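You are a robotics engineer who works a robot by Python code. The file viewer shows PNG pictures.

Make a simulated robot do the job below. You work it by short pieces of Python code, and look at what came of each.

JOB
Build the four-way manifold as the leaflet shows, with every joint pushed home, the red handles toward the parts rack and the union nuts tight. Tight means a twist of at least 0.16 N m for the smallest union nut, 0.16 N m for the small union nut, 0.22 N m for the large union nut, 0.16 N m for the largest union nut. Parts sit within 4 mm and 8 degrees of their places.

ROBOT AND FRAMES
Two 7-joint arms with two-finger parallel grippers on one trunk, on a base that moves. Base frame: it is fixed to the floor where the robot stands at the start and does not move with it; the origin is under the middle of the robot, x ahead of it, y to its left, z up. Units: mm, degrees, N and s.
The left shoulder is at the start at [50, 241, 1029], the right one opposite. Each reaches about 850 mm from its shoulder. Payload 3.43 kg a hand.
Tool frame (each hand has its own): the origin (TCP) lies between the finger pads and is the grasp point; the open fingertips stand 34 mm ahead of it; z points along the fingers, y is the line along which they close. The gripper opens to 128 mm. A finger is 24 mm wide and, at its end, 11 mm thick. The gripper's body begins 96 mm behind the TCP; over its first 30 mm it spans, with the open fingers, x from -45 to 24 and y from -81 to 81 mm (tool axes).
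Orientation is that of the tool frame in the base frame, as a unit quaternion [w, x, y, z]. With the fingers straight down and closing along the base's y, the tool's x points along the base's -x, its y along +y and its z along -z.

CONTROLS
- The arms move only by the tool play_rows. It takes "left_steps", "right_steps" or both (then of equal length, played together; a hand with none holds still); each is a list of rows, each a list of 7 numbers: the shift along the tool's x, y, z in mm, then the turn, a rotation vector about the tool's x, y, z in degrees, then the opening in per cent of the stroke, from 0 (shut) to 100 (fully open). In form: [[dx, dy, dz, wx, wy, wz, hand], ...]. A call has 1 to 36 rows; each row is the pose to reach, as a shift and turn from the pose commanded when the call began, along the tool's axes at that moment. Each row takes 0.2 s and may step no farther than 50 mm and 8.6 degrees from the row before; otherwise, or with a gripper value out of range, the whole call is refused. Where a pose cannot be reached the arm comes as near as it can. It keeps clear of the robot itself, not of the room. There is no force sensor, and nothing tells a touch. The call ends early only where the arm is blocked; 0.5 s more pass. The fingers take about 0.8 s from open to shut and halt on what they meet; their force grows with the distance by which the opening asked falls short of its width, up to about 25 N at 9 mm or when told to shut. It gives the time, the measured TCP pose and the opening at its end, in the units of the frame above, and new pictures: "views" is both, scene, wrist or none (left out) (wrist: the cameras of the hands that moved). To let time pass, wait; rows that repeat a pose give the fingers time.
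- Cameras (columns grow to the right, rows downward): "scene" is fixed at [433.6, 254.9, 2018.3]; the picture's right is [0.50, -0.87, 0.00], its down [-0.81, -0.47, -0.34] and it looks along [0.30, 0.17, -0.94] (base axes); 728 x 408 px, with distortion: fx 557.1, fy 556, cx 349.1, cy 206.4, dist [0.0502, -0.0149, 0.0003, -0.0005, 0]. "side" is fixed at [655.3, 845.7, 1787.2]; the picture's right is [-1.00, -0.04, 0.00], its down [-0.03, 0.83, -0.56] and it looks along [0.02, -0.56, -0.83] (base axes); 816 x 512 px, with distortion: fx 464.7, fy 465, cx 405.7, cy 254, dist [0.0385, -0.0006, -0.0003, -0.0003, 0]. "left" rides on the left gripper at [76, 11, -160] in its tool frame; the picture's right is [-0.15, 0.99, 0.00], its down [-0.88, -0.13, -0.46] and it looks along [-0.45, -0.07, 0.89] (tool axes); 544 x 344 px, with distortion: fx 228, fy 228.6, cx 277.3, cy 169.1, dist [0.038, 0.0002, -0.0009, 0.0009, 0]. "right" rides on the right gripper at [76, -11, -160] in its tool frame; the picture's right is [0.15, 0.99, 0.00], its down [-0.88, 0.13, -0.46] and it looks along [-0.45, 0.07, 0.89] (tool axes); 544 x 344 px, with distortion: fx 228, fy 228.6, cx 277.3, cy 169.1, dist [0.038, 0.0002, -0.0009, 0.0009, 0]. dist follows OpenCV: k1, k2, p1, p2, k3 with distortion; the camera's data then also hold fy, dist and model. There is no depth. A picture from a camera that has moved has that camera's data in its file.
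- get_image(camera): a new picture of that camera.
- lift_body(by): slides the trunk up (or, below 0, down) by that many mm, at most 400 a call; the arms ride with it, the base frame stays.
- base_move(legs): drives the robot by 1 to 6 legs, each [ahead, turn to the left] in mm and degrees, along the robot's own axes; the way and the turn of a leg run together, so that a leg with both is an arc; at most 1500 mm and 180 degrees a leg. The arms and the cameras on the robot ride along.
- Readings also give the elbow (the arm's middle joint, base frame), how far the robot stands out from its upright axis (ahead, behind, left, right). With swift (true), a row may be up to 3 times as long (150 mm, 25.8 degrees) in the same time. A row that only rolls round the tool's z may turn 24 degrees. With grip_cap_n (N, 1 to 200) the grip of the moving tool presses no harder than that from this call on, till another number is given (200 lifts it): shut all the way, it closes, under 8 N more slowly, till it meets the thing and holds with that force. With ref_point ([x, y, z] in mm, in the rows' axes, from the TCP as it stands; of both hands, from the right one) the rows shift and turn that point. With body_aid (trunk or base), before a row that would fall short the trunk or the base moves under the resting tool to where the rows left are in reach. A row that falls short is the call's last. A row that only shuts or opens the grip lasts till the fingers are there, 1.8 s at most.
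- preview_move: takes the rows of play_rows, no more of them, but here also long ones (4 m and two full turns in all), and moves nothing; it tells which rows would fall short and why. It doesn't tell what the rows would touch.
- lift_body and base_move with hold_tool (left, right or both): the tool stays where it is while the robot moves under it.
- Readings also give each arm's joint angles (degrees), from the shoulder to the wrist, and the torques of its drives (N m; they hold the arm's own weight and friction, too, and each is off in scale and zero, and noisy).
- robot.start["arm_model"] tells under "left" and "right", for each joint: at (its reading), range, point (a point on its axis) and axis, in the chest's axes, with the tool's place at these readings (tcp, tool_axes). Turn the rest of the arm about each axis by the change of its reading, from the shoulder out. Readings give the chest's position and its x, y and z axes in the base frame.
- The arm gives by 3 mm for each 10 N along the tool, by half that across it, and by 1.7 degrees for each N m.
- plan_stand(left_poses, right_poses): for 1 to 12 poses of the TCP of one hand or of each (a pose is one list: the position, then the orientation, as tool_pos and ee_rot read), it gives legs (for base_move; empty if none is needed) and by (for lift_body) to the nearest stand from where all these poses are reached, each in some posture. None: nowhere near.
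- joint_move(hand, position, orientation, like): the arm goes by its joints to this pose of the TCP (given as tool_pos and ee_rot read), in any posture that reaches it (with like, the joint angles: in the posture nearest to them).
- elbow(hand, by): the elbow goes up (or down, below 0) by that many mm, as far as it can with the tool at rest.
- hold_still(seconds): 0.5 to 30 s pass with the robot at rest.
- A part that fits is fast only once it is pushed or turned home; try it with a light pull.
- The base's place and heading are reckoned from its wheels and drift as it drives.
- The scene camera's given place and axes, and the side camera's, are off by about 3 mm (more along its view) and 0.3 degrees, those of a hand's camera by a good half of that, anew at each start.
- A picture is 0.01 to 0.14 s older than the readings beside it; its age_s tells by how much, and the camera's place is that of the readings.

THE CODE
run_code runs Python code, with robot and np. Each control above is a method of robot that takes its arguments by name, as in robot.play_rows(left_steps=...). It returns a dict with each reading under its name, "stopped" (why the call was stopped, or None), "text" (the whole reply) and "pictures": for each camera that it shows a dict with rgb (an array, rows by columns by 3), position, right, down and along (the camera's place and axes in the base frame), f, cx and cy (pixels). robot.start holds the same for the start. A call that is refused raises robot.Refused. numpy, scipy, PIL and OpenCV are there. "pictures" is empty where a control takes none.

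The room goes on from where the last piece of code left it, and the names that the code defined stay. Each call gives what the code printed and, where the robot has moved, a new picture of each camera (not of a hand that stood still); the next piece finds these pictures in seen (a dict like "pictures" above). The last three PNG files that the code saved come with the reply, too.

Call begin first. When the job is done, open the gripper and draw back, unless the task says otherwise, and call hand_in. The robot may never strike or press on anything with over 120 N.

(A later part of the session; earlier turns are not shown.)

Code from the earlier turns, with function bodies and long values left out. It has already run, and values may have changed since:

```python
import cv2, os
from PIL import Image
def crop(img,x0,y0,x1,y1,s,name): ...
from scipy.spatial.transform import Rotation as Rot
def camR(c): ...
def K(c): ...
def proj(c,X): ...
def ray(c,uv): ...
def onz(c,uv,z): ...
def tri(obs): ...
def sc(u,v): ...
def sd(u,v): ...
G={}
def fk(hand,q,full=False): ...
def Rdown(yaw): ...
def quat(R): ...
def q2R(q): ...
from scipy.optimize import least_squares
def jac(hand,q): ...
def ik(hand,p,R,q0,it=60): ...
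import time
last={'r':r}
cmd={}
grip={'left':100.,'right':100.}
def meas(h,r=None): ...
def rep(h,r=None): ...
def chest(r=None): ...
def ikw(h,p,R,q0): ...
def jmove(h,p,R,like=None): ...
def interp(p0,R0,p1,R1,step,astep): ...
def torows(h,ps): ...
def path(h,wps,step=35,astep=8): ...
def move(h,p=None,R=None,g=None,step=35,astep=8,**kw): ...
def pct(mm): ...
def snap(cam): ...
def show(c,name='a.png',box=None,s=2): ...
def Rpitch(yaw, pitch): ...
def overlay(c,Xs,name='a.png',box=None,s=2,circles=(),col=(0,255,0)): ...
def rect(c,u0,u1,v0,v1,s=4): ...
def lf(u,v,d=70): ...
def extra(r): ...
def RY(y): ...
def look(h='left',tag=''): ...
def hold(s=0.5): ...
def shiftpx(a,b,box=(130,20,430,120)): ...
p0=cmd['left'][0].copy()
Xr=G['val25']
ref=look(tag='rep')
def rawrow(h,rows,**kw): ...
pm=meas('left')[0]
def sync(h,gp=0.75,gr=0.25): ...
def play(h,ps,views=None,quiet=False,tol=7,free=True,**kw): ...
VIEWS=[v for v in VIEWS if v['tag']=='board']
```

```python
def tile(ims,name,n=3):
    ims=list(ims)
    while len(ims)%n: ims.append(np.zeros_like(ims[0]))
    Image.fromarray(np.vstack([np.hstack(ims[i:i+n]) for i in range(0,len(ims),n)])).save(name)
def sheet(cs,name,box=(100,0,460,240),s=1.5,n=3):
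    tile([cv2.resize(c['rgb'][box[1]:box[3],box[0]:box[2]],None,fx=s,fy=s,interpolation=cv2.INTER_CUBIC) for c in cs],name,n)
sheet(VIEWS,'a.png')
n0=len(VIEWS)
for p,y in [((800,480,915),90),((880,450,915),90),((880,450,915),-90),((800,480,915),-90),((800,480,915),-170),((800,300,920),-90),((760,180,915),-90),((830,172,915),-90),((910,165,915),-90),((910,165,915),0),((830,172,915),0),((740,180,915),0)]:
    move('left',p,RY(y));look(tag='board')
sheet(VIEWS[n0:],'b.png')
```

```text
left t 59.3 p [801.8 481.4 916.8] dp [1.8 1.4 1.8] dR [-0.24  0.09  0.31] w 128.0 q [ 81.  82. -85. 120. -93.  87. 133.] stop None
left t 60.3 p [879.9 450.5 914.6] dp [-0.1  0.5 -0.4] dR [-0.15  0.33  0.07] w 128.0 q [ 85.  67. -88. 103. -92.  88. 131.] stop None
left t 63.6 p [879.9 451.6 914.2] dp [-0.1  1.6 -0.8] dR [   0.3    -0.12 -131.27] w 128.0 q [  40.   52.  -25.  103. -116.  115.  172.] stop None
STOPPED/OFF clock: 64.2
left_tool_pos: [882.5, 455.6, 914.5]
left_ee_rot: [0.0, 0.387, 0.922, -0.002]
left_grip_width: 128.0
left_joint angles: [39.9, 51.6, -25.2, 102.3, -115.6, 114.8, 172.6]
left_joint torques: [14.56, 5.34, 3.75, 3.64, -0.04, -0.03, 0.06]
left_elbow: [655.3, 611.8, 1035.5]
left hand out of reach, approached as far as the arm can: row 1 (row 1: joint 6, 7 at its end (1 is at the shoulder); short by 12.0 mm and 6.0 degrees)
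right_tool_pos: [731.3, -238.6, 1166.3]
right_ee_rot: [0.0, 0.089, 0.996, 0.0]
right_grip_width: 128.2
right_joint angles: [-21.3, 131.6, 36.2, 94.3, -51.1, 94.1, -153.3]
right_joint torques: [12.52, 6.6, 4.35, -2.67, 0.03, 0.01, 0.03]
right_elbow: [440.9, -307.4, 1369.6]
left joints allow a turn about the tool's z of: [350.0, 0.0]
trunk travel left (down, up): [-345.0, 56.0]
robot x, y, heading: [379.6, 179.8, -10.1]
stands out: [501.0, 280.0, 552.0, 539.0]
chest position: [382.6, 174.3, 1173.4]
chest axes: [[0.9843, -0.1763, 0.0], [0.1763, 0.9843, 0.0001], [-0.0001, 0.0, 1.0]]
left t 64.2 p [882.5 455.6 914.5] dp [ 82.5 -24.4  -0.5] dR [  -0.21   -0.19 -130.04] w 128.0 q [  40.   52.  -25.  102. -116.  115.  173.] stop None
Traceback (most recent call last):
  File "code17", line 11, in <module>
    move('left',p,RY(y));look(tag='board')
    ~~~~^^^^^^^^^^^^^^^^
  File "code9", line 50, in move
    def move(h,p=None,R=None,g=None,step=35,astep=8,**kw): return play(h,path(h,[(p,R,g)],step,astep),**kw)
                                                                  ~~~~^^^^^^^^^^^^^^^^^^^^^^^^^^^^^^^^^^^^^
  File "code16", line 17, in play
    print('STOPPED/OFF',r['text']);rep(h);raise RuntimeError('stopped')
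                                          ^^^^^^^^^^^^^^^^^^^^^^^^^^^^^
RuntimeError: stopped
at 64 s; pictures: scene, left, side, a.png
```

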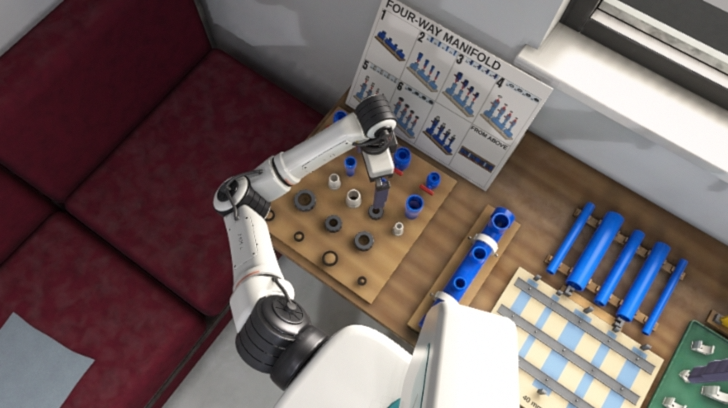

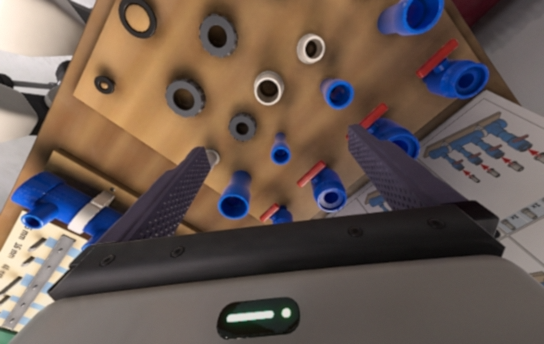

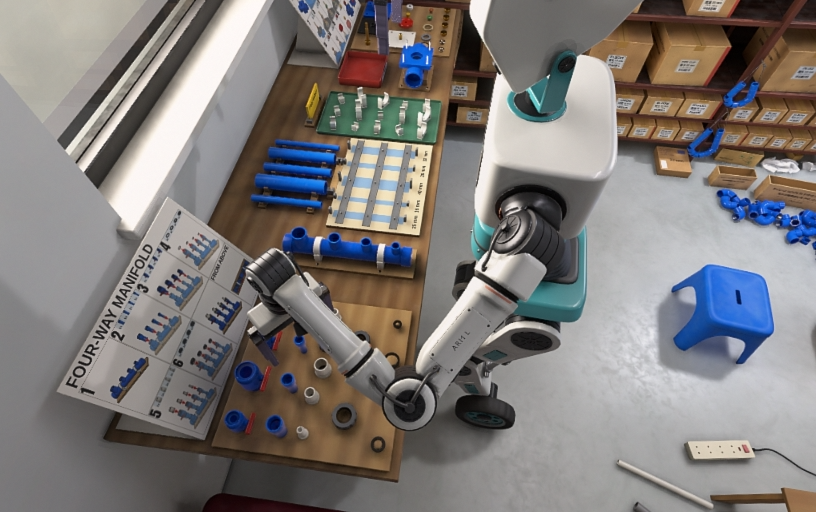

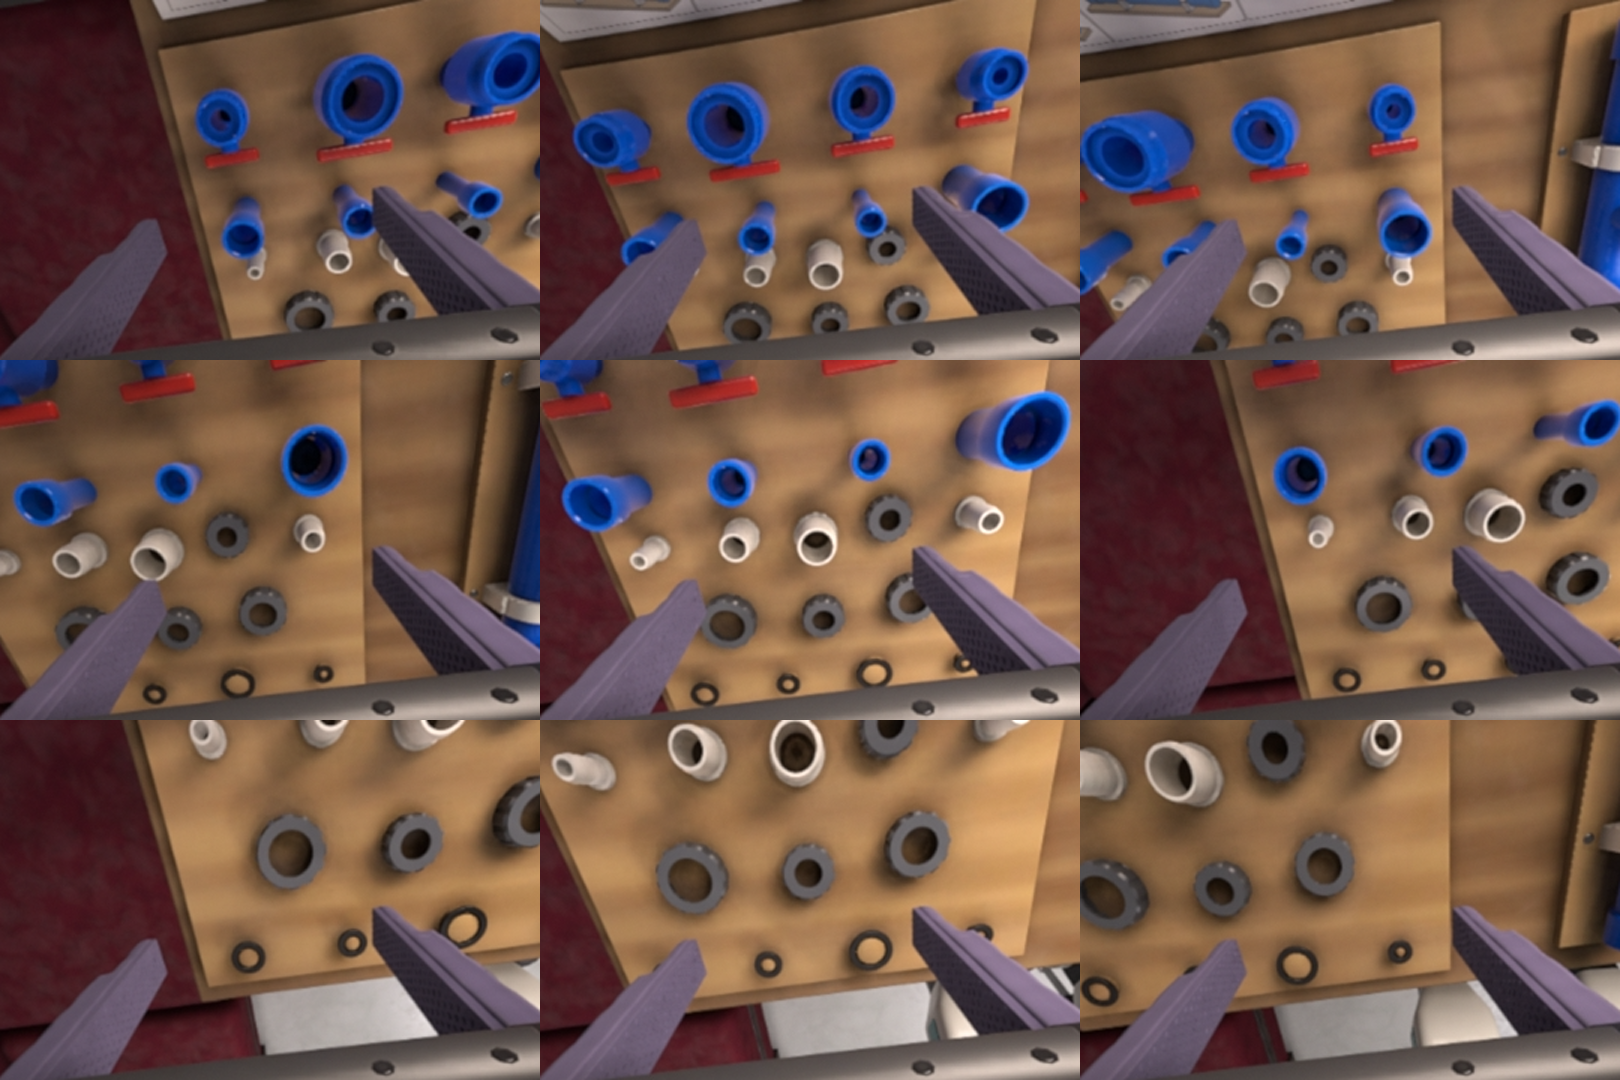

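```python
def extra(r):
    return [l for l in r['text'].split('\n') if l.split(':')[0] not in r or 'reach' in l or 'block' in l]
def play(h,ps,views=None,quiet=False,tol=7,free=True,**kw):
    i=0
    while i<len(ps):
        j=i
        while j<len(ps) and j-i<36 and np.degrees(Rot.from_matrix(cmd[h][1].T@ps[j][1]).magnitude())<170: j+=1
        ch=ps[i:j];k2=dict(kw)
        if views and j==len(ps): k2['views']=views
        r=robot.play_rows(**{h+'_steps':torows(h,ch)},**k2);last['r']=r
        cmd[h]=(ch[-1][0].copy(),ch[-1][1].copy());grip[h]=ch[-1][2]
        ex_=extra(r)
        if ex_: print('NOTE',ex_)
        ang=np.degrees(Rot.from_matrix(cmd[h][1].T@meas(h)[1]).magnitude())
        if r['stopped'] or any('reach' in l for l in ex_) or ang>4 or np.linalg.norm(meas(h)[0]-cmd[h][0])>tol:
            print('STOPPED/OFF',r['text']);rep(h);cmd[h]=meas(h);raise RuntimeError('stopped')
        i=j
    if not quiet: rep(h)
    if free: sync(h)
    return r
_interp=interp
def interp(p0,R0,p1,R1,step,astep):
    assert np.degrees(Rot.from_matrix(R0.T@R1).magnitude())<150,'turn too large'
    return _interp(p0,R0,p1,R1,step,astep)
cmd['left']=meas('left')
move('left',(880,450,925),RY(20))
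r=robot.elbow(hand='left',by=130);last['r']=r;rep('left');sync('left')
n1=len(VIEWS)
for p,y in [((880,450,915),-90),((800,480,915),-90),((800,480,915),-170),((800,300,920),-90),((760,180,915),-90),((830,172,915),-90),((910,165,915),-90),((910,165,915),0),((830,172,915),0),((740,180,915),0)]:
    move('left',p,RY(y));look(tag='board')
sheet(VIEWS[n0:],'b.png')
```

```text
left t 67.7 p [882.  449.9 923.9] dp [ 2.  -0.1 -1.1] dR [-0.   -0.   -0.02] w 128.0 q [  55.   62.  -47.  104. -103.  104.   59.] stop None
left t 69.9 p [881.  448.8 924. ] dp [-0.5  -1.12 -0.17] dR [-0.   -0.    0.21] w 128.0 q [ 112.   64. -120.  103.  -83.   78.   60.] stop None
left t 73.0 p [879.1 449.6 915.5] dp [-0.9 -0.4  0.5] dR [-0.09 -0.24 -0.09] w 128.0 q [ 107.   66. -116.  104.  -86.   78.  -49.] stop None
left t 74.1 p [802.2 481.1 913.6] dp [ 2.2  1.1 -1.4] dR [-0.1  -0.4   0.15] w 128.0 q [ 109.   82. -115.  121.  -92.   82.  -47.] stop None
left t 76.6 p [798.9 479.5 916.6] dp [-1.1 -0.5  1.6] dR [ 0.11  0.12 -0.14] w 128.0 q [ 106.   82. -113.  121.  -92.   83. -127.] stop None
left t 79.1 p [799.1 298.7 919.7] dp [-0.9 -1.3 -0.3] dR [-0.08  0.08  0.15] w 128.0 q [ 102.   49. -109.  119.  -88.   77.  -17.] stop None
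left t 80.3 p [761.2 180.3 915.5] dp [1.2 0.3 0.5] dR [ 0.   -0.    0.23] w 128.0 q [  99.   26. -106.  114.  -87.   76.    1.] stop None
left t 81.2 p [828.3 170.4 913.1] dp [-1.7 -1.6 -1.9] dR [-0.07  0.25 -0.01] w 128.0 q [  97.   24. -105.   99.  -85.   77.  -12.] stop None
left t 82.2 p [911.6 164.  915.4] dp [ 1.6 -1.   0.4] dR [-0.07  0.25 -0.01] w 128.0 q [  95.   19. -103.   78.  -83.   80.  -28.] stop None
left t 85.0 p [910.5 168.  915.4] dp [0.5 3.  0.4] dR [0.01 0.11 0.23] w 128.0 q [  98.   19. -108.   79.  -79.   77.   62.] stop None
left t 86.0 p [833.3 172.1 915.6] dp [3.3 0.1 0.6] dR [-0.24 -0.22  0.23] w 128.0 q [ 101.   24. -110.   99.  -82.   74.   77.] stop None
left t 87.0 p [739.  181.3 914.2] dp [-1.   1.3 -0.8] dR [-0.13 -0.22  0.11] w 128.0 q [ 104.   25. -110.  118.  -86.   71.   95.] stop None
at 87 s; pictures: scene, left, side, b.png
```

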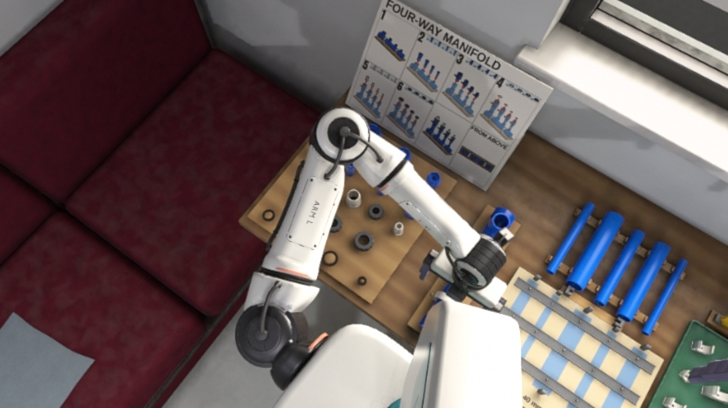

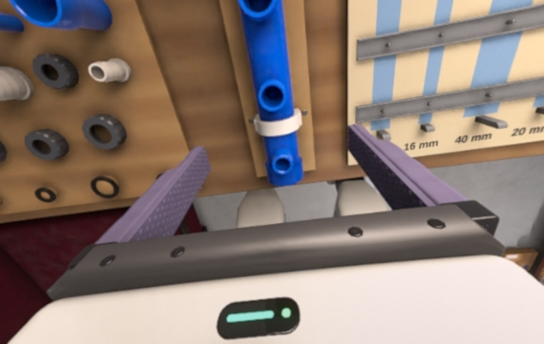

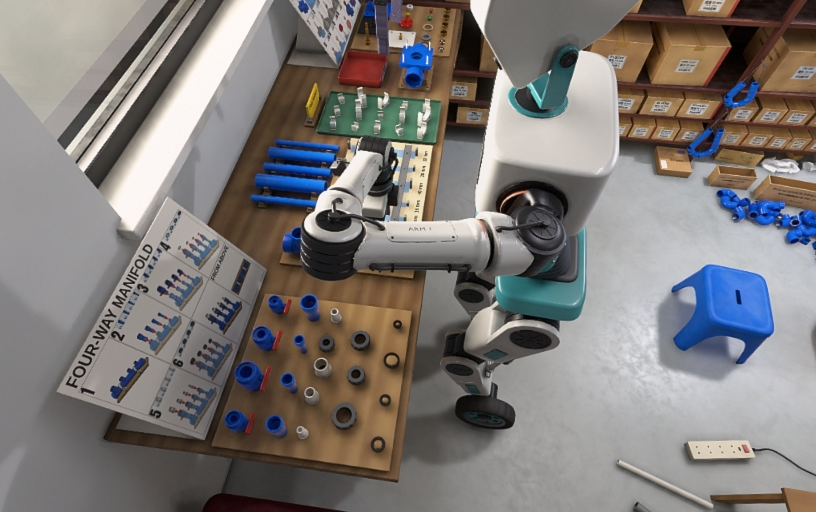

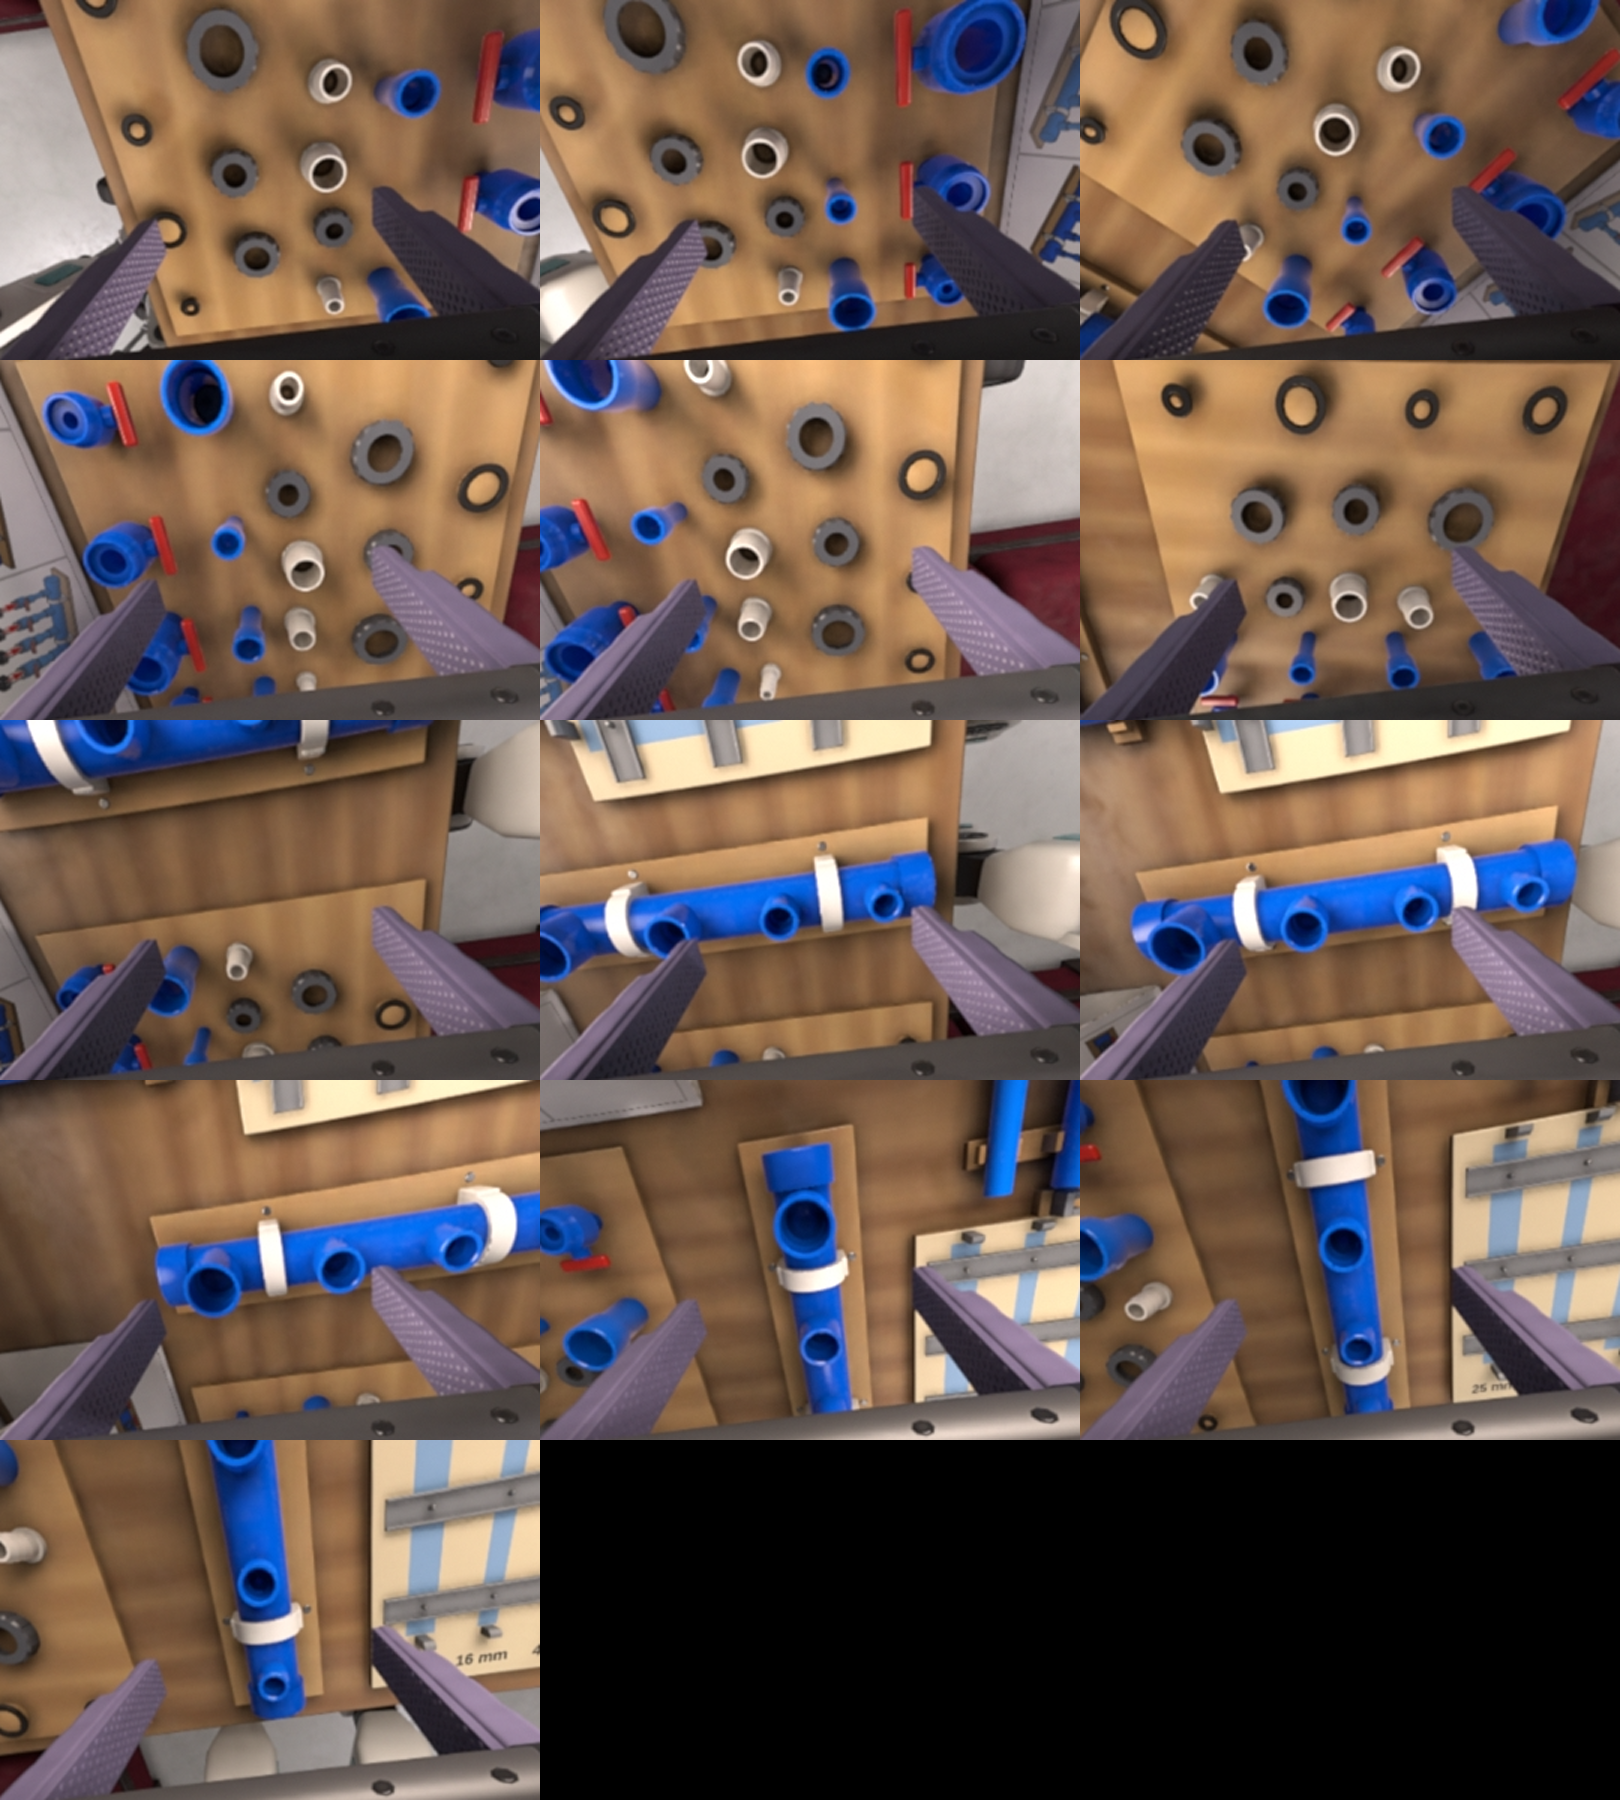

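```python
for i,v in enumerate(VIEWS): v['id']=i
# mask of the open gripper in the left picture
def gmask(c):
    m=np.ones((344,544),np.uint8)
    cv2.fillPoly(m,[np.array([(0,344),(0,330),(48,290),(75,246),(102,238),(160,175),(200,143),(208,143),(214,172),(172,228),(388,206),(345,152),(345,121),(360,121),(405,148),(470,196),(500,205),(505,255),(544,285),(544,344)])],0)
    return m
GM=gmask(None)
def patch(c,X,half=32,s=3,img=None,R=np.eye(3)):
    g=(np.arange(2*half*s+1)-half*s)/s
    U,V=np.meshgrid(g,g)
    Pn=np.array(X)+np.c_[-V.ravel(),-U.ravel(),0*U.ravel()]@R.T   # up=+x, left=+y
    uv=proj(c,Pn).astype(np.float32).reshape(*U.shape,2)
    return cv2.remap(c['rgb'] if img is None else img,uv[...,0],uv[...,1],cv2.INTER_CUBIC),cv2.remap(GM,uv[...,0],uv[...,1],cv2.INTER_NEAREST)
names=[t+s for t in ('s','ris','val','ring','tail','nut') for s in ('16','20','25','32')]
ims=[]
for n in names:
    acc=0;w=0
    for c in VIEWS:
        d=G[n]-c['position']
        if d@c['along']<50 or np.hypot(*d[:2])>0.6*-d[2]: continue
        p,m=patch(c,G[n]);acc=acc+p*m[...,None].astype(float);w=w+m[...,None].astype(float)
    im=(acc/np.maximum(w,1)).astype(np.uint8);cv2.drawMarker(im,(96,96),(0,255,0),cv2.MARKER_CROSS,8,1)
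    cv2.putText(im,n+' %d'%w.max(),(2,12),0,0.45,(255,255,255));ims.append(im)
tile(ims,'a.png',8)
```

```text
at 87 s; pictures: a.png
```

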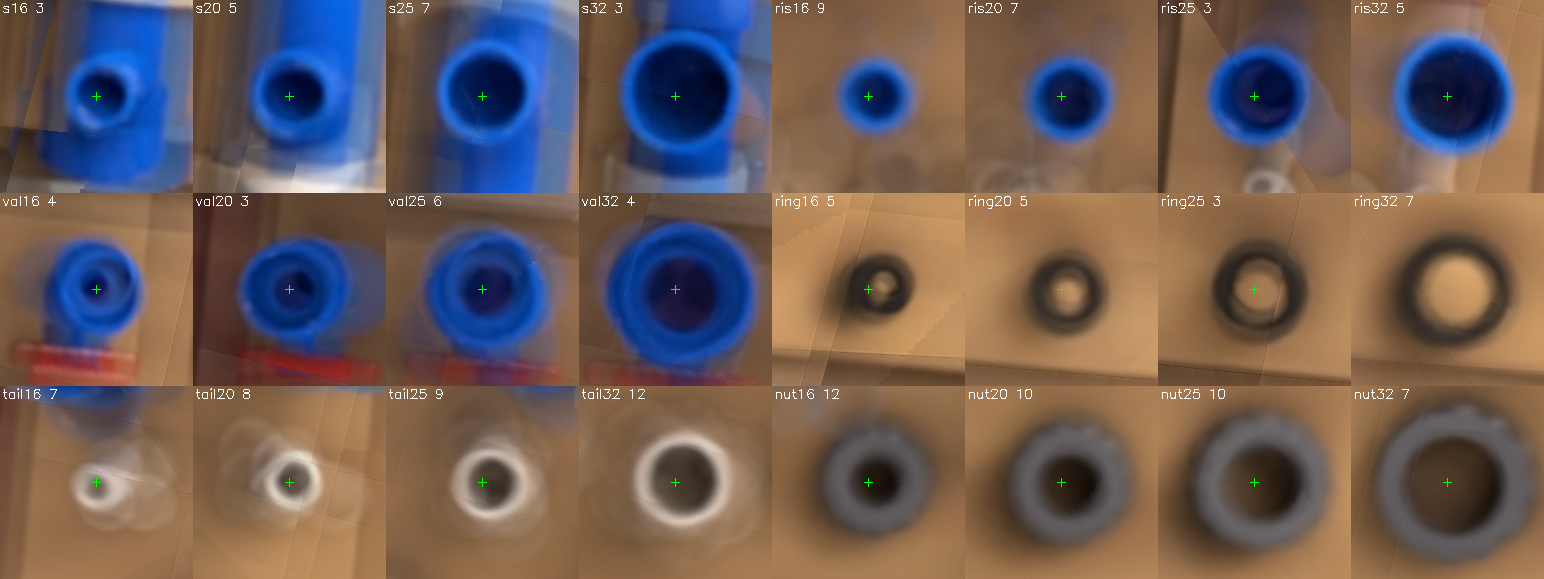

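```python
from scipy.ndimage import map_coordinates, gaussian_filter1d
from scipy.sparse import lil_matrix
SZ=('16','20','25','32')
r0={'s':(9.3,11.4,14,17.8),'ris':(9.3,11.4,14,17.8),'val':(13,15,18,22),'ring':(7.5,9.5,12.3,16),'tail':(5.3,7.2,9.5,13),'nut':(7.5,9.5,12,16)}
M={n:np.r_[G[n]+[0.8,-2.5,0],r0[n[:-2]][SZ.index(n[-2:])]] for n in names}
def feat(c,kind):
    key='_f'+kind
    if key not in c:
        im=c['rgb'].astype(np.float32);R_,G_,B_=im[...,0],im[...,1],im[...,2]
        c[key]={'blue':G_+0.3*B_-1.0*R_*(R_>B_)-0.3*R_*(R_<=B_),'white':B_,'dark':-(R_+G_+B_)/3,'grey':B_-0.35*R_}[kind] if kind!='blue' else np.minimum(G_+0.3*B_,1.0*B_-0.5*R_+10)
    return c[key]
KIND={'s':('blue','ridge'),'ris':('blue','ridge'),'val':('blue','ridge'),'ring':('dark','ridge'),'tail':('white','ridge'),'nut':('grey','edge')}
def rimpts(c,X,r,kind,mode,win=2.0,na=40,R=np.eye(3),mask=None,w=1.1,thr=4):
    mask=GM if mask is None else mask
    a=np.arange(na)*2*np.pi/na;dr=np.arange(-win-3,win+3.01,0.2)
    rr=r+dr
    Pn=np.array(X)+np.stack([np.cos(a)[:,None]*rr,np.sin(a)[:,None]*rr,0*a[:,None]*rr],-1)@R.T
    uv=proj(c,Pn.reshape(-1,3)).reshape(na,-1,2)
    pr=map_coordinates(feat(c,kind),[uv[...,1],uv[...,0]],order=1,mode='nearest')
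    ok=map_coordinates(mask,[uv[...,1],uv[...,0]],order=0,cval=0).min(1)>0
    if mode=='ridge': resp=-gaussian_filter1d(pr,w/0.2,axis=1,order=2,mode='nearest')*(w/0.2)**2
    else: resp=gaussian_filter1d(pr,0.7/0.2,axis=1,order=1,mode='nearest')*(0.7/0.2)*(1 if mode=='edge' else -1)
    sel=np.where(np.abs(dr)<=win+1e-6)[0];out=[];wt=[]
    for i in np.where(ok)[0]:
        k=sel[np.argmax(resp[i,sel])]
        if k in (sel[0],sel[-1]) or resp[i,k]<thr*0.5: continue
        y0,y1,y2=resp[i,k-1:k+2];d=0.5*(y0-y2)/(y0-2*y1+y2)
        out.append(uv[i,k]+d*(uv[i,k+1]-uv[i,k-1])/2);wt.append(y1)
    return np.array(out).reshape(-1,2),np.array(wt)
def fitcirc(c,uv,X,r,fixr=True):
    Q=np.atleast_2d(onz(c,uv,X[2]))[:,:2]
    f=(lambda p:np.linalg.norm(Q-p,axis=1)-r) if fixr else (lambda p:np.linalg.norm(Q-p[:2],axis=1)-p[2])
    s=least_squares(f,X[:2] if fixr else np.r_[X[:2],r],loss='cauchy',f_scale=0.35)
    return s.x,s.fun
def findrim(c,X,r,kind,mode,search=4,**kw):
    X=np.array(X,float)
    if search>0:
        g=np.arange(-search,search+.01,0.5);a=np.arange(36)*2*np.pi/36
        DX,DY=np.meshgrid(g,g);sc_=0
        for dr,wg in ([(-2,-.5),(0,1),(2,-.5)] if mode=='ridge' else [(-1,-1),(1,1)] if mode=='edge' else [(-1,1),(1,-1)]):
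            Pn=X+np.stack([DX.reshape(-1,1)+(r+dr)*np.cos(a),DY.reshape(-1,1)+(r+dr)*np.sin(a),0*DX.reshape(-1,1)*a],-1)
            uv=proj(c,Pn.reshape(-1,3));sc_=sc_+wg*map_coordinates(feat(c,kind),[uv[:,1],uv[:,0]],order=1,mode='nearest').reshape(-1,36)
        k=np.argmax(np.clip(sc_,-30,30).mean(1));X=X+[DX.ravel()[k],DY.ravel()[k],0]
    for it in range(2):
        uv,wt=rimpts(c,X,r,kind,mode,win=1.6,**kw)
        if len(uv)<10: return None
        x,res=fitcirc(c,uv,X,r,False);X=np.r_[x[:2],X[2]]
    good=np.abs(res)<0.6
    return dict(X=X,r=x[2],uv=uv[good],n=good.sum(),rms=np.sqrt(np.mean(res[good]**2)) if good.any() else 9)
HE={'left':np.zeros(6),'right':np.zeros(6)}
def corr(c,he=None,dv=None):
    he=HE[c['hand']] if he is None else he
    dv=c.get('dv',np.zeros(6)) if dv is None else dv
    p,R=c['tcp']
    Rv=cv2.Rodrigues(np.radians(dv[3:]))[0];Rh=R@cv2.Rodrigues(np.radians(he[3:]))[0]@R.T
    d=dict(c);d['position']=p+dv[:3]+Rv@(c['position']-p+R@he[:3])
    for k in ('right','down','along'): d[k]=Rv@Rh@c[k]
    d['tcp']=(p+dv[:3],Rv@R);return d
def gather(views,nms,search):
    obs=[]
    for c in views:
        for k in ('blue','white','dark','grey'): feat(c,k)
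        cc=corr(c)
        for n in nms:
            X=M[n][:3];d=X-cc['position']
            if d@cc['along']<50 or np.hypot(*d[:2])>0.85*-d[2]: continue
            o=findrim(cc,X,M[n][3],*KIND[n[:-2]],search=search)
            if o and o['n']>=26 and abs(o['r']-M[n][3])<1.2: obs.append((c,n,o))
    return obs
def BA(obs,hand='left',fithe=True):
    vs=sorted({c['id'] for c,n,o in obs});ns=sorted({n for c,n,o in obs})
    uvc=[proj(corr(c),o['X'])[0] for c,n,o in obs]
    x0=np.r_[HE[hand],np.concatenate([VIEWS[i].get('dv',np.zeros(6)) for i in vs]),np.concatenate([M[n][:3] for n in ns])]
    he0=HE[hand].copy()
    def f(x):
        dv=x[6:6+6*len(vs)].reshape(-1,6);Xs=x[6+6*len(vs):].reshape(-1,3)
        cs={i:corr(VIEWS[i],x[:6],dv[k]) for k,i in enumerate(vs)}
        res=[(proj(cs[c['id']],Xs[ns.index(n)])[0]-u)/(0.5 if n[:3] in('nut','val','rin') else 0.25) for (c,n,o),u in zip(obs,uvc)]
        return np.r_[np.concatenate(res),(dv/[.5,.5,.5,.12,.12,.12]).ravel(),x[:6]/[2,2,2,.2,.2,.2] if fithe else (x[:6]-he0)*1e3]
    s=least_squares(f,x0,loss='soft_l1',f_scale=2,max_nfev=15)
    x=s.x;HE[hand]=x[:6]
    for k,i in enumerate(vs): VIEWS[i]['dv']=x[6+6*k:12+6*k]
    for k,n in enumerate(ns):
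        M[n][:3]=x[6+6*len(vs)+3*k:][:3];M[n][3]=np.median([o['r'] for c,m,o in obs if m==n])
    print('obs',len(obs),'rms',np.sqrt(np.mean(s.fun[:2*len(obs)]**2)),'HE',HE[hand],'dv sd',np.std([VIEWS[i]['dv'] for i in vs],0))
    return s
t=time.time()
obs=gather(VIEWS,names,5);print(time.time()-t);BA(obs);print(time.time()-t)
obs=gather(VIEWS,names,1.5);s=BA(obs)
for n in names: print(n,M[n],sum(m==n for c,m,o in obs))
```

```text
8.396180391311646
obs 154 rms 0.259047543592855 HE [ 1.19  1.23 -0.11 -0.    0.02  0.12] dv sd [0.33 0.55 0.3  0.05 0.03 0.03]
51.71471905708313
obs 154 rms 0.25405434401564797 HE [ 1.2   1.24  0.31 -0.    0.02  0.12] dv sd [0.33 0.55 0.28 0.05 0.03 0.04]
s16 [704.62 182.81 841.29  10.17] 3
s20 [779.07 175.46 843.47  12.08] 5
s25 [858.33 167.69 845.83  14.61] 4
s32 [948.09 158.78 849.11  18.18] 3
ris16 [904.81 434.14 829.04  10.08] 11
ris20 [913.7  523.87 831.12  12.16] 9
ris25 [922.54 613.53 833.62  14.78] 3
ris32 [895.86 344.63 837.16  18.05] 6
val16 [980.4  336.19 824.17  12.37] 6
val20 [1007.12  605.16  830.25   14.69] 3
val25 [989.4  425.73 837.66  17.01] 5
val32 [998.34 515.35 848.34  20.52] 5
ring16 [-3282.45 -5403.88 -8164.4      7.32] 1
ring20 [3600.61 1573.09 7236.21    9.8 ] 1
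ring25 [-1382.44  1497.2  -4140.21    12.01] 1
ring32 [698.92 456.91 775.96  15.66] 3
tail16 [875.7  617.63 804.43   5.55] 5
tail20 [839.63 351.98 804.75   7.56] 10
tail25 [868.04 542.22 804.61  10.06] 13
tail32 [853.16 480.35 804.78  13.54] 13
nut16 [853.35 419.27 781.94   8.18] 13
nut20 [777.42 491.25 781.9   10.25] 10
nut25 [775.95 408.26 782.07  12.81] 11
nut32 [793.74 580.46 781.59  16.38] 10
at 87 s; pictures: none, as the robot has not moved
```

```python
for n in ('ring16','ring20','ring25'): M[n][:3]=np.r_[G[n][:2]+[0,-2],776]
def Rtilt(y,t): # hand at yaw y, tilted by t so that the camera comes lower and looks flatter
    return RY(y)@Rot.from_euler('y',-t,degrees=True).as_matrix()
def campos(h,p,R): return np.array(p)+R@np.array([76,11 if h=='left' else -11,-160.])
for p,R in [((720,440,850),Rtilt(-90,40)),((860,440,880),Rtilt(-90,45)),((960,440,890),Rtilt(-90,45))]:
    print(campos('left',p,R),R[:,2])
def prev(h,wps):
    ps=path(h,wps,step=120,astep=20);print(robot.preview_move(**{h+'_steps':torows(h,ps[:36])})['text'])
move('left',(760,400,930),RY(-90))
prev('left',[((720,440,850),Rtilt(-90,40)),((720,440,890),Rtilt(-90,45)),((860,440,890),Rtilt(-90,45)),((960,440,895),Rtilt(-90,45))])
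```

```text
[693.61 280.73 923.72] [ 0.06  0.64 -0.77]
[833.06 274.95 939.4 ] [ 0.07  0.7  -0.71]
[933.06 274.95 949.4 ] [ 0.07  0.7  -0.71]
left t 89.8 p [759.2 400.3 930.2] dp [-0.8  0.3  0.2] dR [-0.25 -0.07 -0.34] w 128.0 q [ 110.   72. -116.  132.  -90.   81.  -27.] stop None
every row is in reach
at 90 s; pictures: scene, left, side
```

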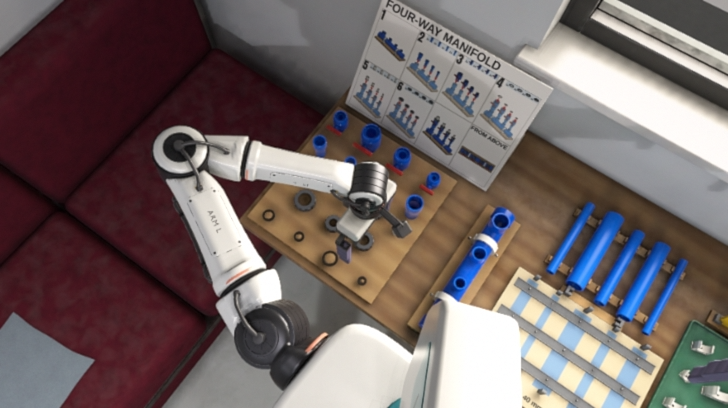

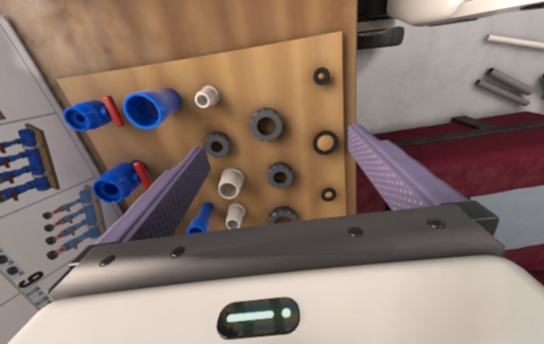

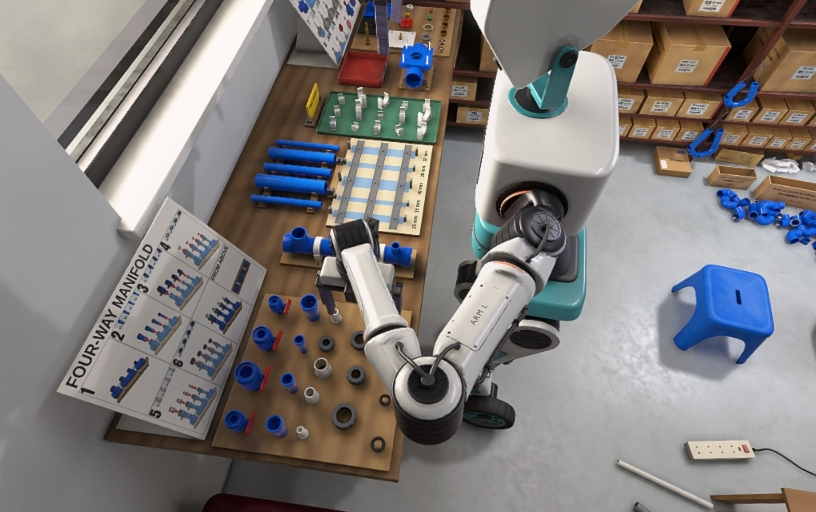

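```python
n2=len(VIEWS)
for p,R in [((715,445,835),Rtilt(-90,45)),((720,440,890),Rtilt(-90,50)),((860,440,885),Rtilt(-90,52)),((950,440,895),Rtilt(-90,52))]:
    move('left',p,R);look(tag='low')
move('left',(850,400,960),RY(-90))
sheet([VIEWS[n2],VIEWS[n2+2]],'a.png',(140,0,420,230),3,2)
sheet([VIEWS[n2+1],VIEWS[n2+3]],'b.png',(140,0,420,230),3,2)
```

```text
left t 91.5 p [714.9 443.6 836. ] dp [-0.1 -1.4  1. ] dR [ 0.57 -0.06 -0.13] w 128.0 q [  93.   33. -134.  126. -105.  100.   12.] stop None
left t 92.5 p [717.5 441.  889.4] dp [-2.5  1.  -0.6] dR [-0.32  0.04 -0.13] w 128.0 q [  98.   32. -130.  129.  -97.  107.   12.] stop None
left t 93.9 p [860.  441.1 885.2] dp [0.  1.1 0.2] dR [0.1  0.41 0.2 ] w 128.0 q [  98.   28. -130.   99. -102.  104.  -15.] stop None
left t 95.0 p [951.5 438.1 896.4] dp [ 1.5 -1.9  1.4] dR [-0.03 -0.05 -0.12] w 128.0 q [  97.   23. -129.   77. -103.  100.  -32.] stop None
left t 97.3 p [849.4 397.7 960.8] dp [-0.6 -2.3  0.8] dR [ 0.15 -0.33 -0.01] w 128.0 q [ 111.   63. -112.  112.  -83.   84.  -38.] stop None
at 97 s; pictures: scene, left, side, a.png, b.png
```

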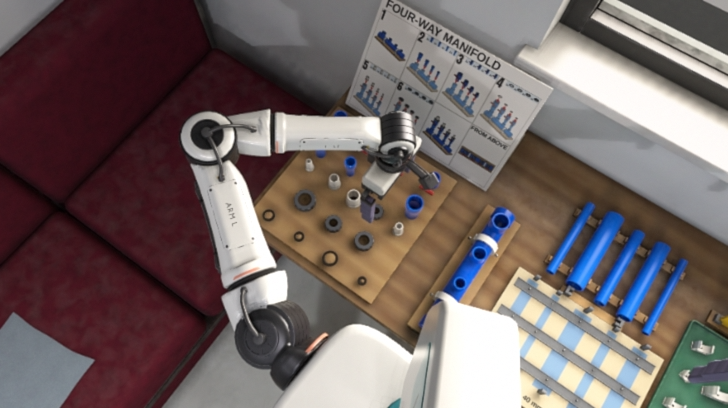

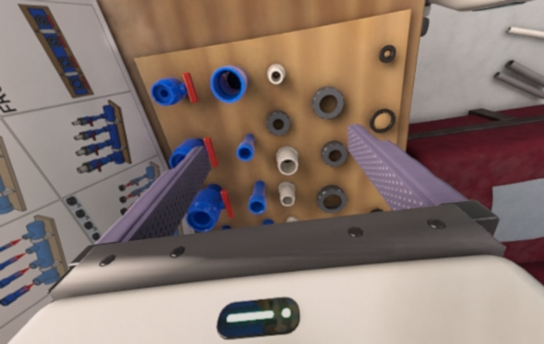

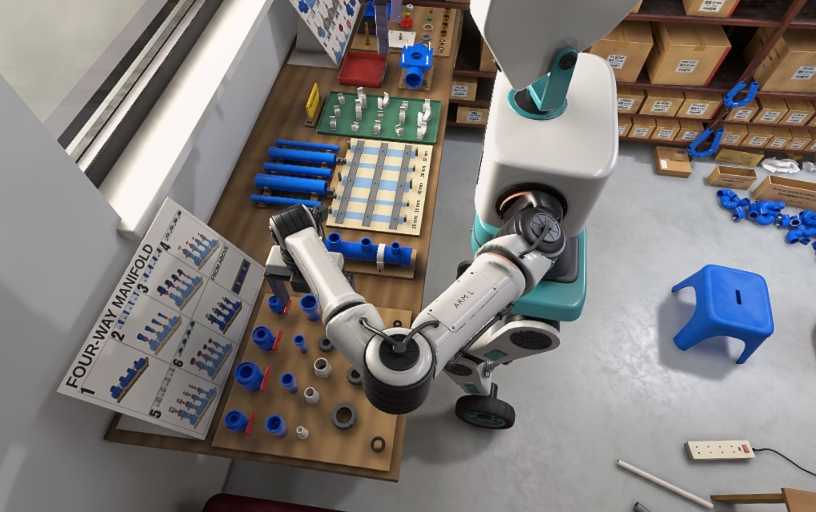

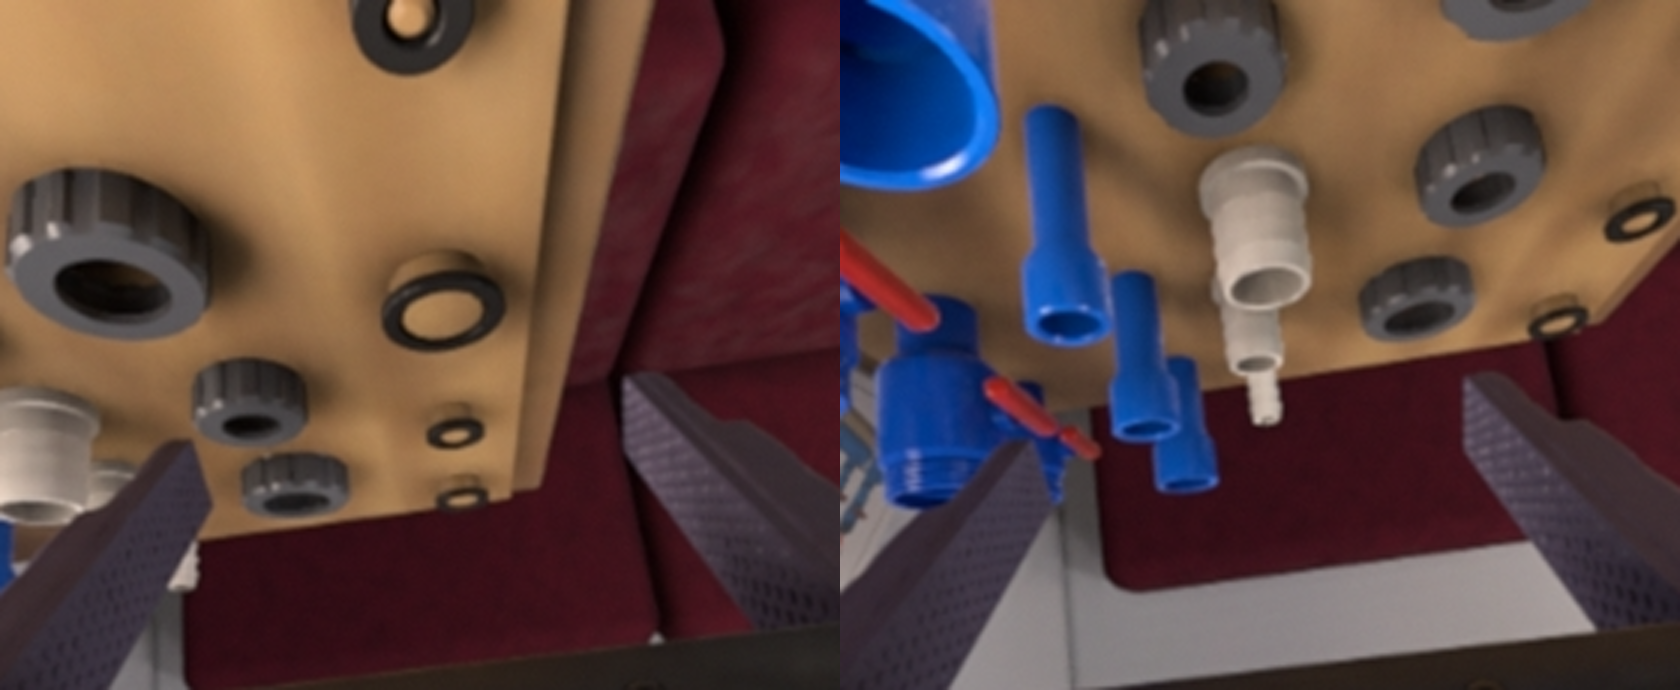

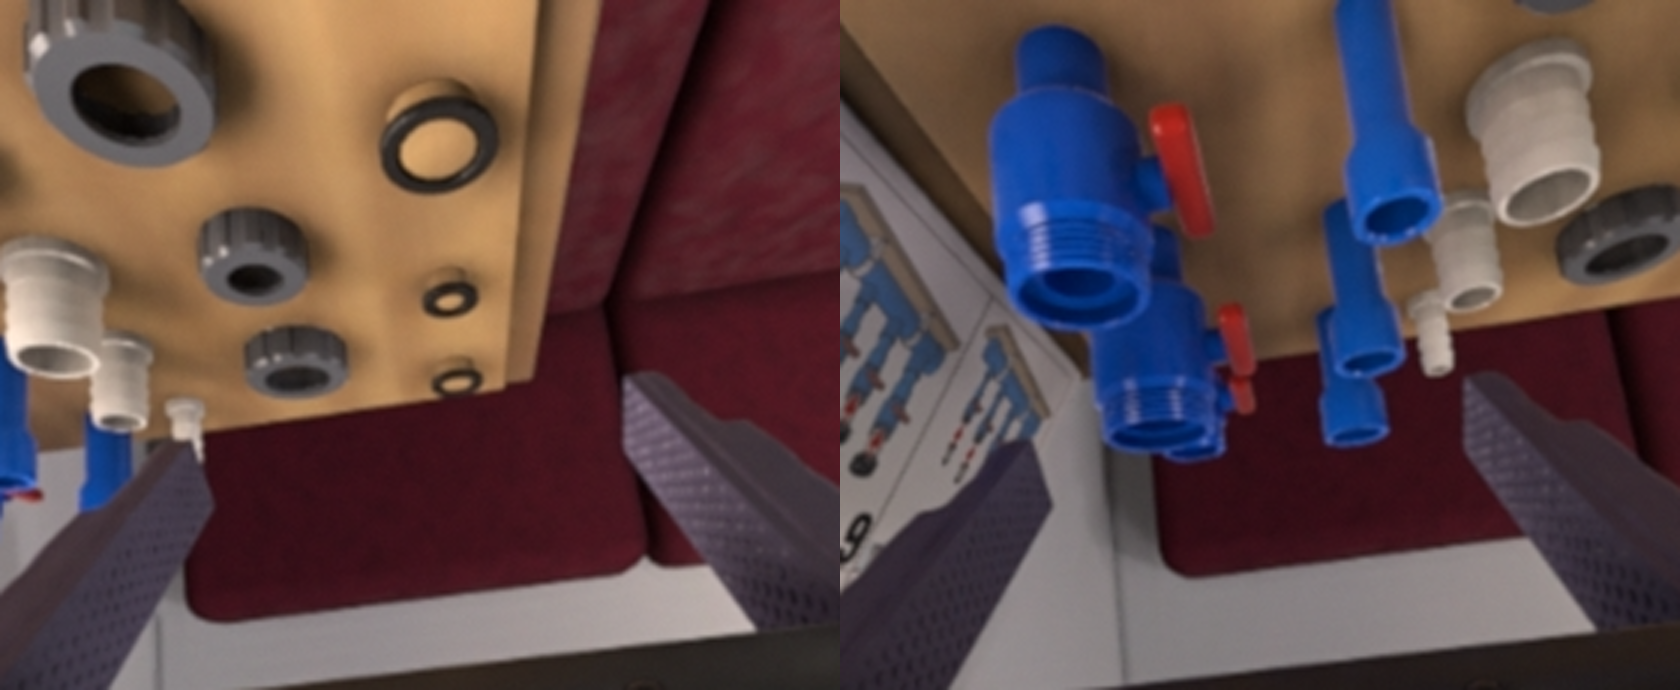

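```python
for k,r_ in zip(SZ,(7.3,9.5,12.0,15.6)): M['ring'+k][3]=r_
def gather(views,nms,search,nmin=26,obl=0.85):
    obs=[]
    for c in views:
        for k in ('blue','white','dark','grey'): feat(c,k)
        cc=corr(c)
        for n in nms:
            X=M[n][:3];d=X-cc['position']
            if d@cc['along']<50 or np.hypot(*d[:2])>obl*-d[2]: continue
            o=findrim(cc,X,M[n][3],*KIND[n[:-2]],search=search)
            if o and o['n']>=nmin and abs(o['r']-M[n][3])<1.2: obs.append((c,n,o))
    return obs
rn=['ring'+k for k in SZ]
for it in range(2):
    o2=gather(VIEWS,rn,3,18,1.3)
    for n in rn:
        oo=[(corr(c),proj(corr(c),o['X'])[0]) for c,m,o in o2 if m==n]
        X,res=tri(oo);print(n,X,len(oo),res.round(1),np.median([o['r'] for c,m,o in o2 if m==n]));M[n][:3]=X
def circ(X,r,n=60,R=np.eye(3)):
    a=np.arange(n)*2*np.pi/n;return np.array(X[:3])+np.c_[r*np.cos(a),r*np.sin(a),0*a]@R.T
def vpatch(c,X,z0,z1,half=35,s=5,grid=True):
    d=np.array(X[:3])-c['position'];d[2]=0;d/=np.linalg.norm(d);e=np.array([d[1],-d[0],0])
    U,Z=np.meshgrid(np.arange(-half,half+1e-6,1/s),np.arange(z1,z0-1e-6,-1/s))
    Pn=np.array([X[0],X[1],0])+U.reshape(-1,1)*e+Z.reshape(-1,1)*[0,0,1]
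    uv=proj(c,Pn).astype(np.float32).reshape(*U.shape,2)
    im=cv2.remap(c['rgb'],uv[...,0],uv[...,1],cv2.INTER_CUBIC)
    if grid:
        for z in range(int(np.ceil(z0/5)*5),int(z1)+1,5):
            y=int(round((z1-z)*s));L=14 if z%10==0 else 7
            cv2.line(im,(0,y),(L,y),(0,255,0),1);cv2.line(im,(im.shape[1]-L,y),(im.shape[1],y),(0,255,0),1)
            if z%10==0: cv2.putText(im,str(z),(16,y+4),0,0.4,(0,255,0))
            cv2.circle(im,(int(half*s),y),1,(0,255,0),-1)
        for u in range(-30,31,5):
            x=int(round((u+half)*s));cv2.line(im,(x,0),(x,12 if u%10==0 else 6),(0,255,0),1)
    return im
lv=[corr(v) for v in VIEWS[n2:n2+4]]
tile([vpatch(lv[3],M['val25'],740,870),vpatch(lv[2],M['ris16'],740,870),vpatch(lv[2],M['tail32'],740,870),vpatch(lv[0],M['nut20'],740,870),vpatch(lv[0],M['ring32'],740,870)],'a.png',5)
```

```text
ring16 [689.5  363.58 775.5 ] 6 [0.3 1.4 0.2 0.6 1.1 0.7] 7.303112687738862
ring20 [707.57 546.58 775.31] 5 [0.2 0.2 0.4 0.3 0.3] 9.380822708921324
ring25 [717.17 636.9  775.26] 4 [0.4 1.  0.3 0.6] 11.937273663692668
ring32 [699.81 455.07 778.36] 10 [2.1 1.  1.3 1.6 1.5 1.8 1.8 0.8 0.8 2.4] 15.3887539757655
ring16 [689.63 363.74 775.77] 6 [0.4 1.3 0.1 0.6 1.2 0.9] 7.324722762544265
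ring20 [707.51 546.56 775.32] 6 [0.2 0.  0.2 0.2 0.3 0.2] 9.393758403750354
ring25 [717.15 636.91 775.18] 4 [0.4 1.  0.3 0.5] 11.973093983357384
ring32 [700.13 454.68 778.97] 11 [0.9 2.4 1.1 1.7 1.2 1.4 1.8 1.7 0.6 0.7 1.9] 15.289190200055735
at 97 s; pictures: a.png
```

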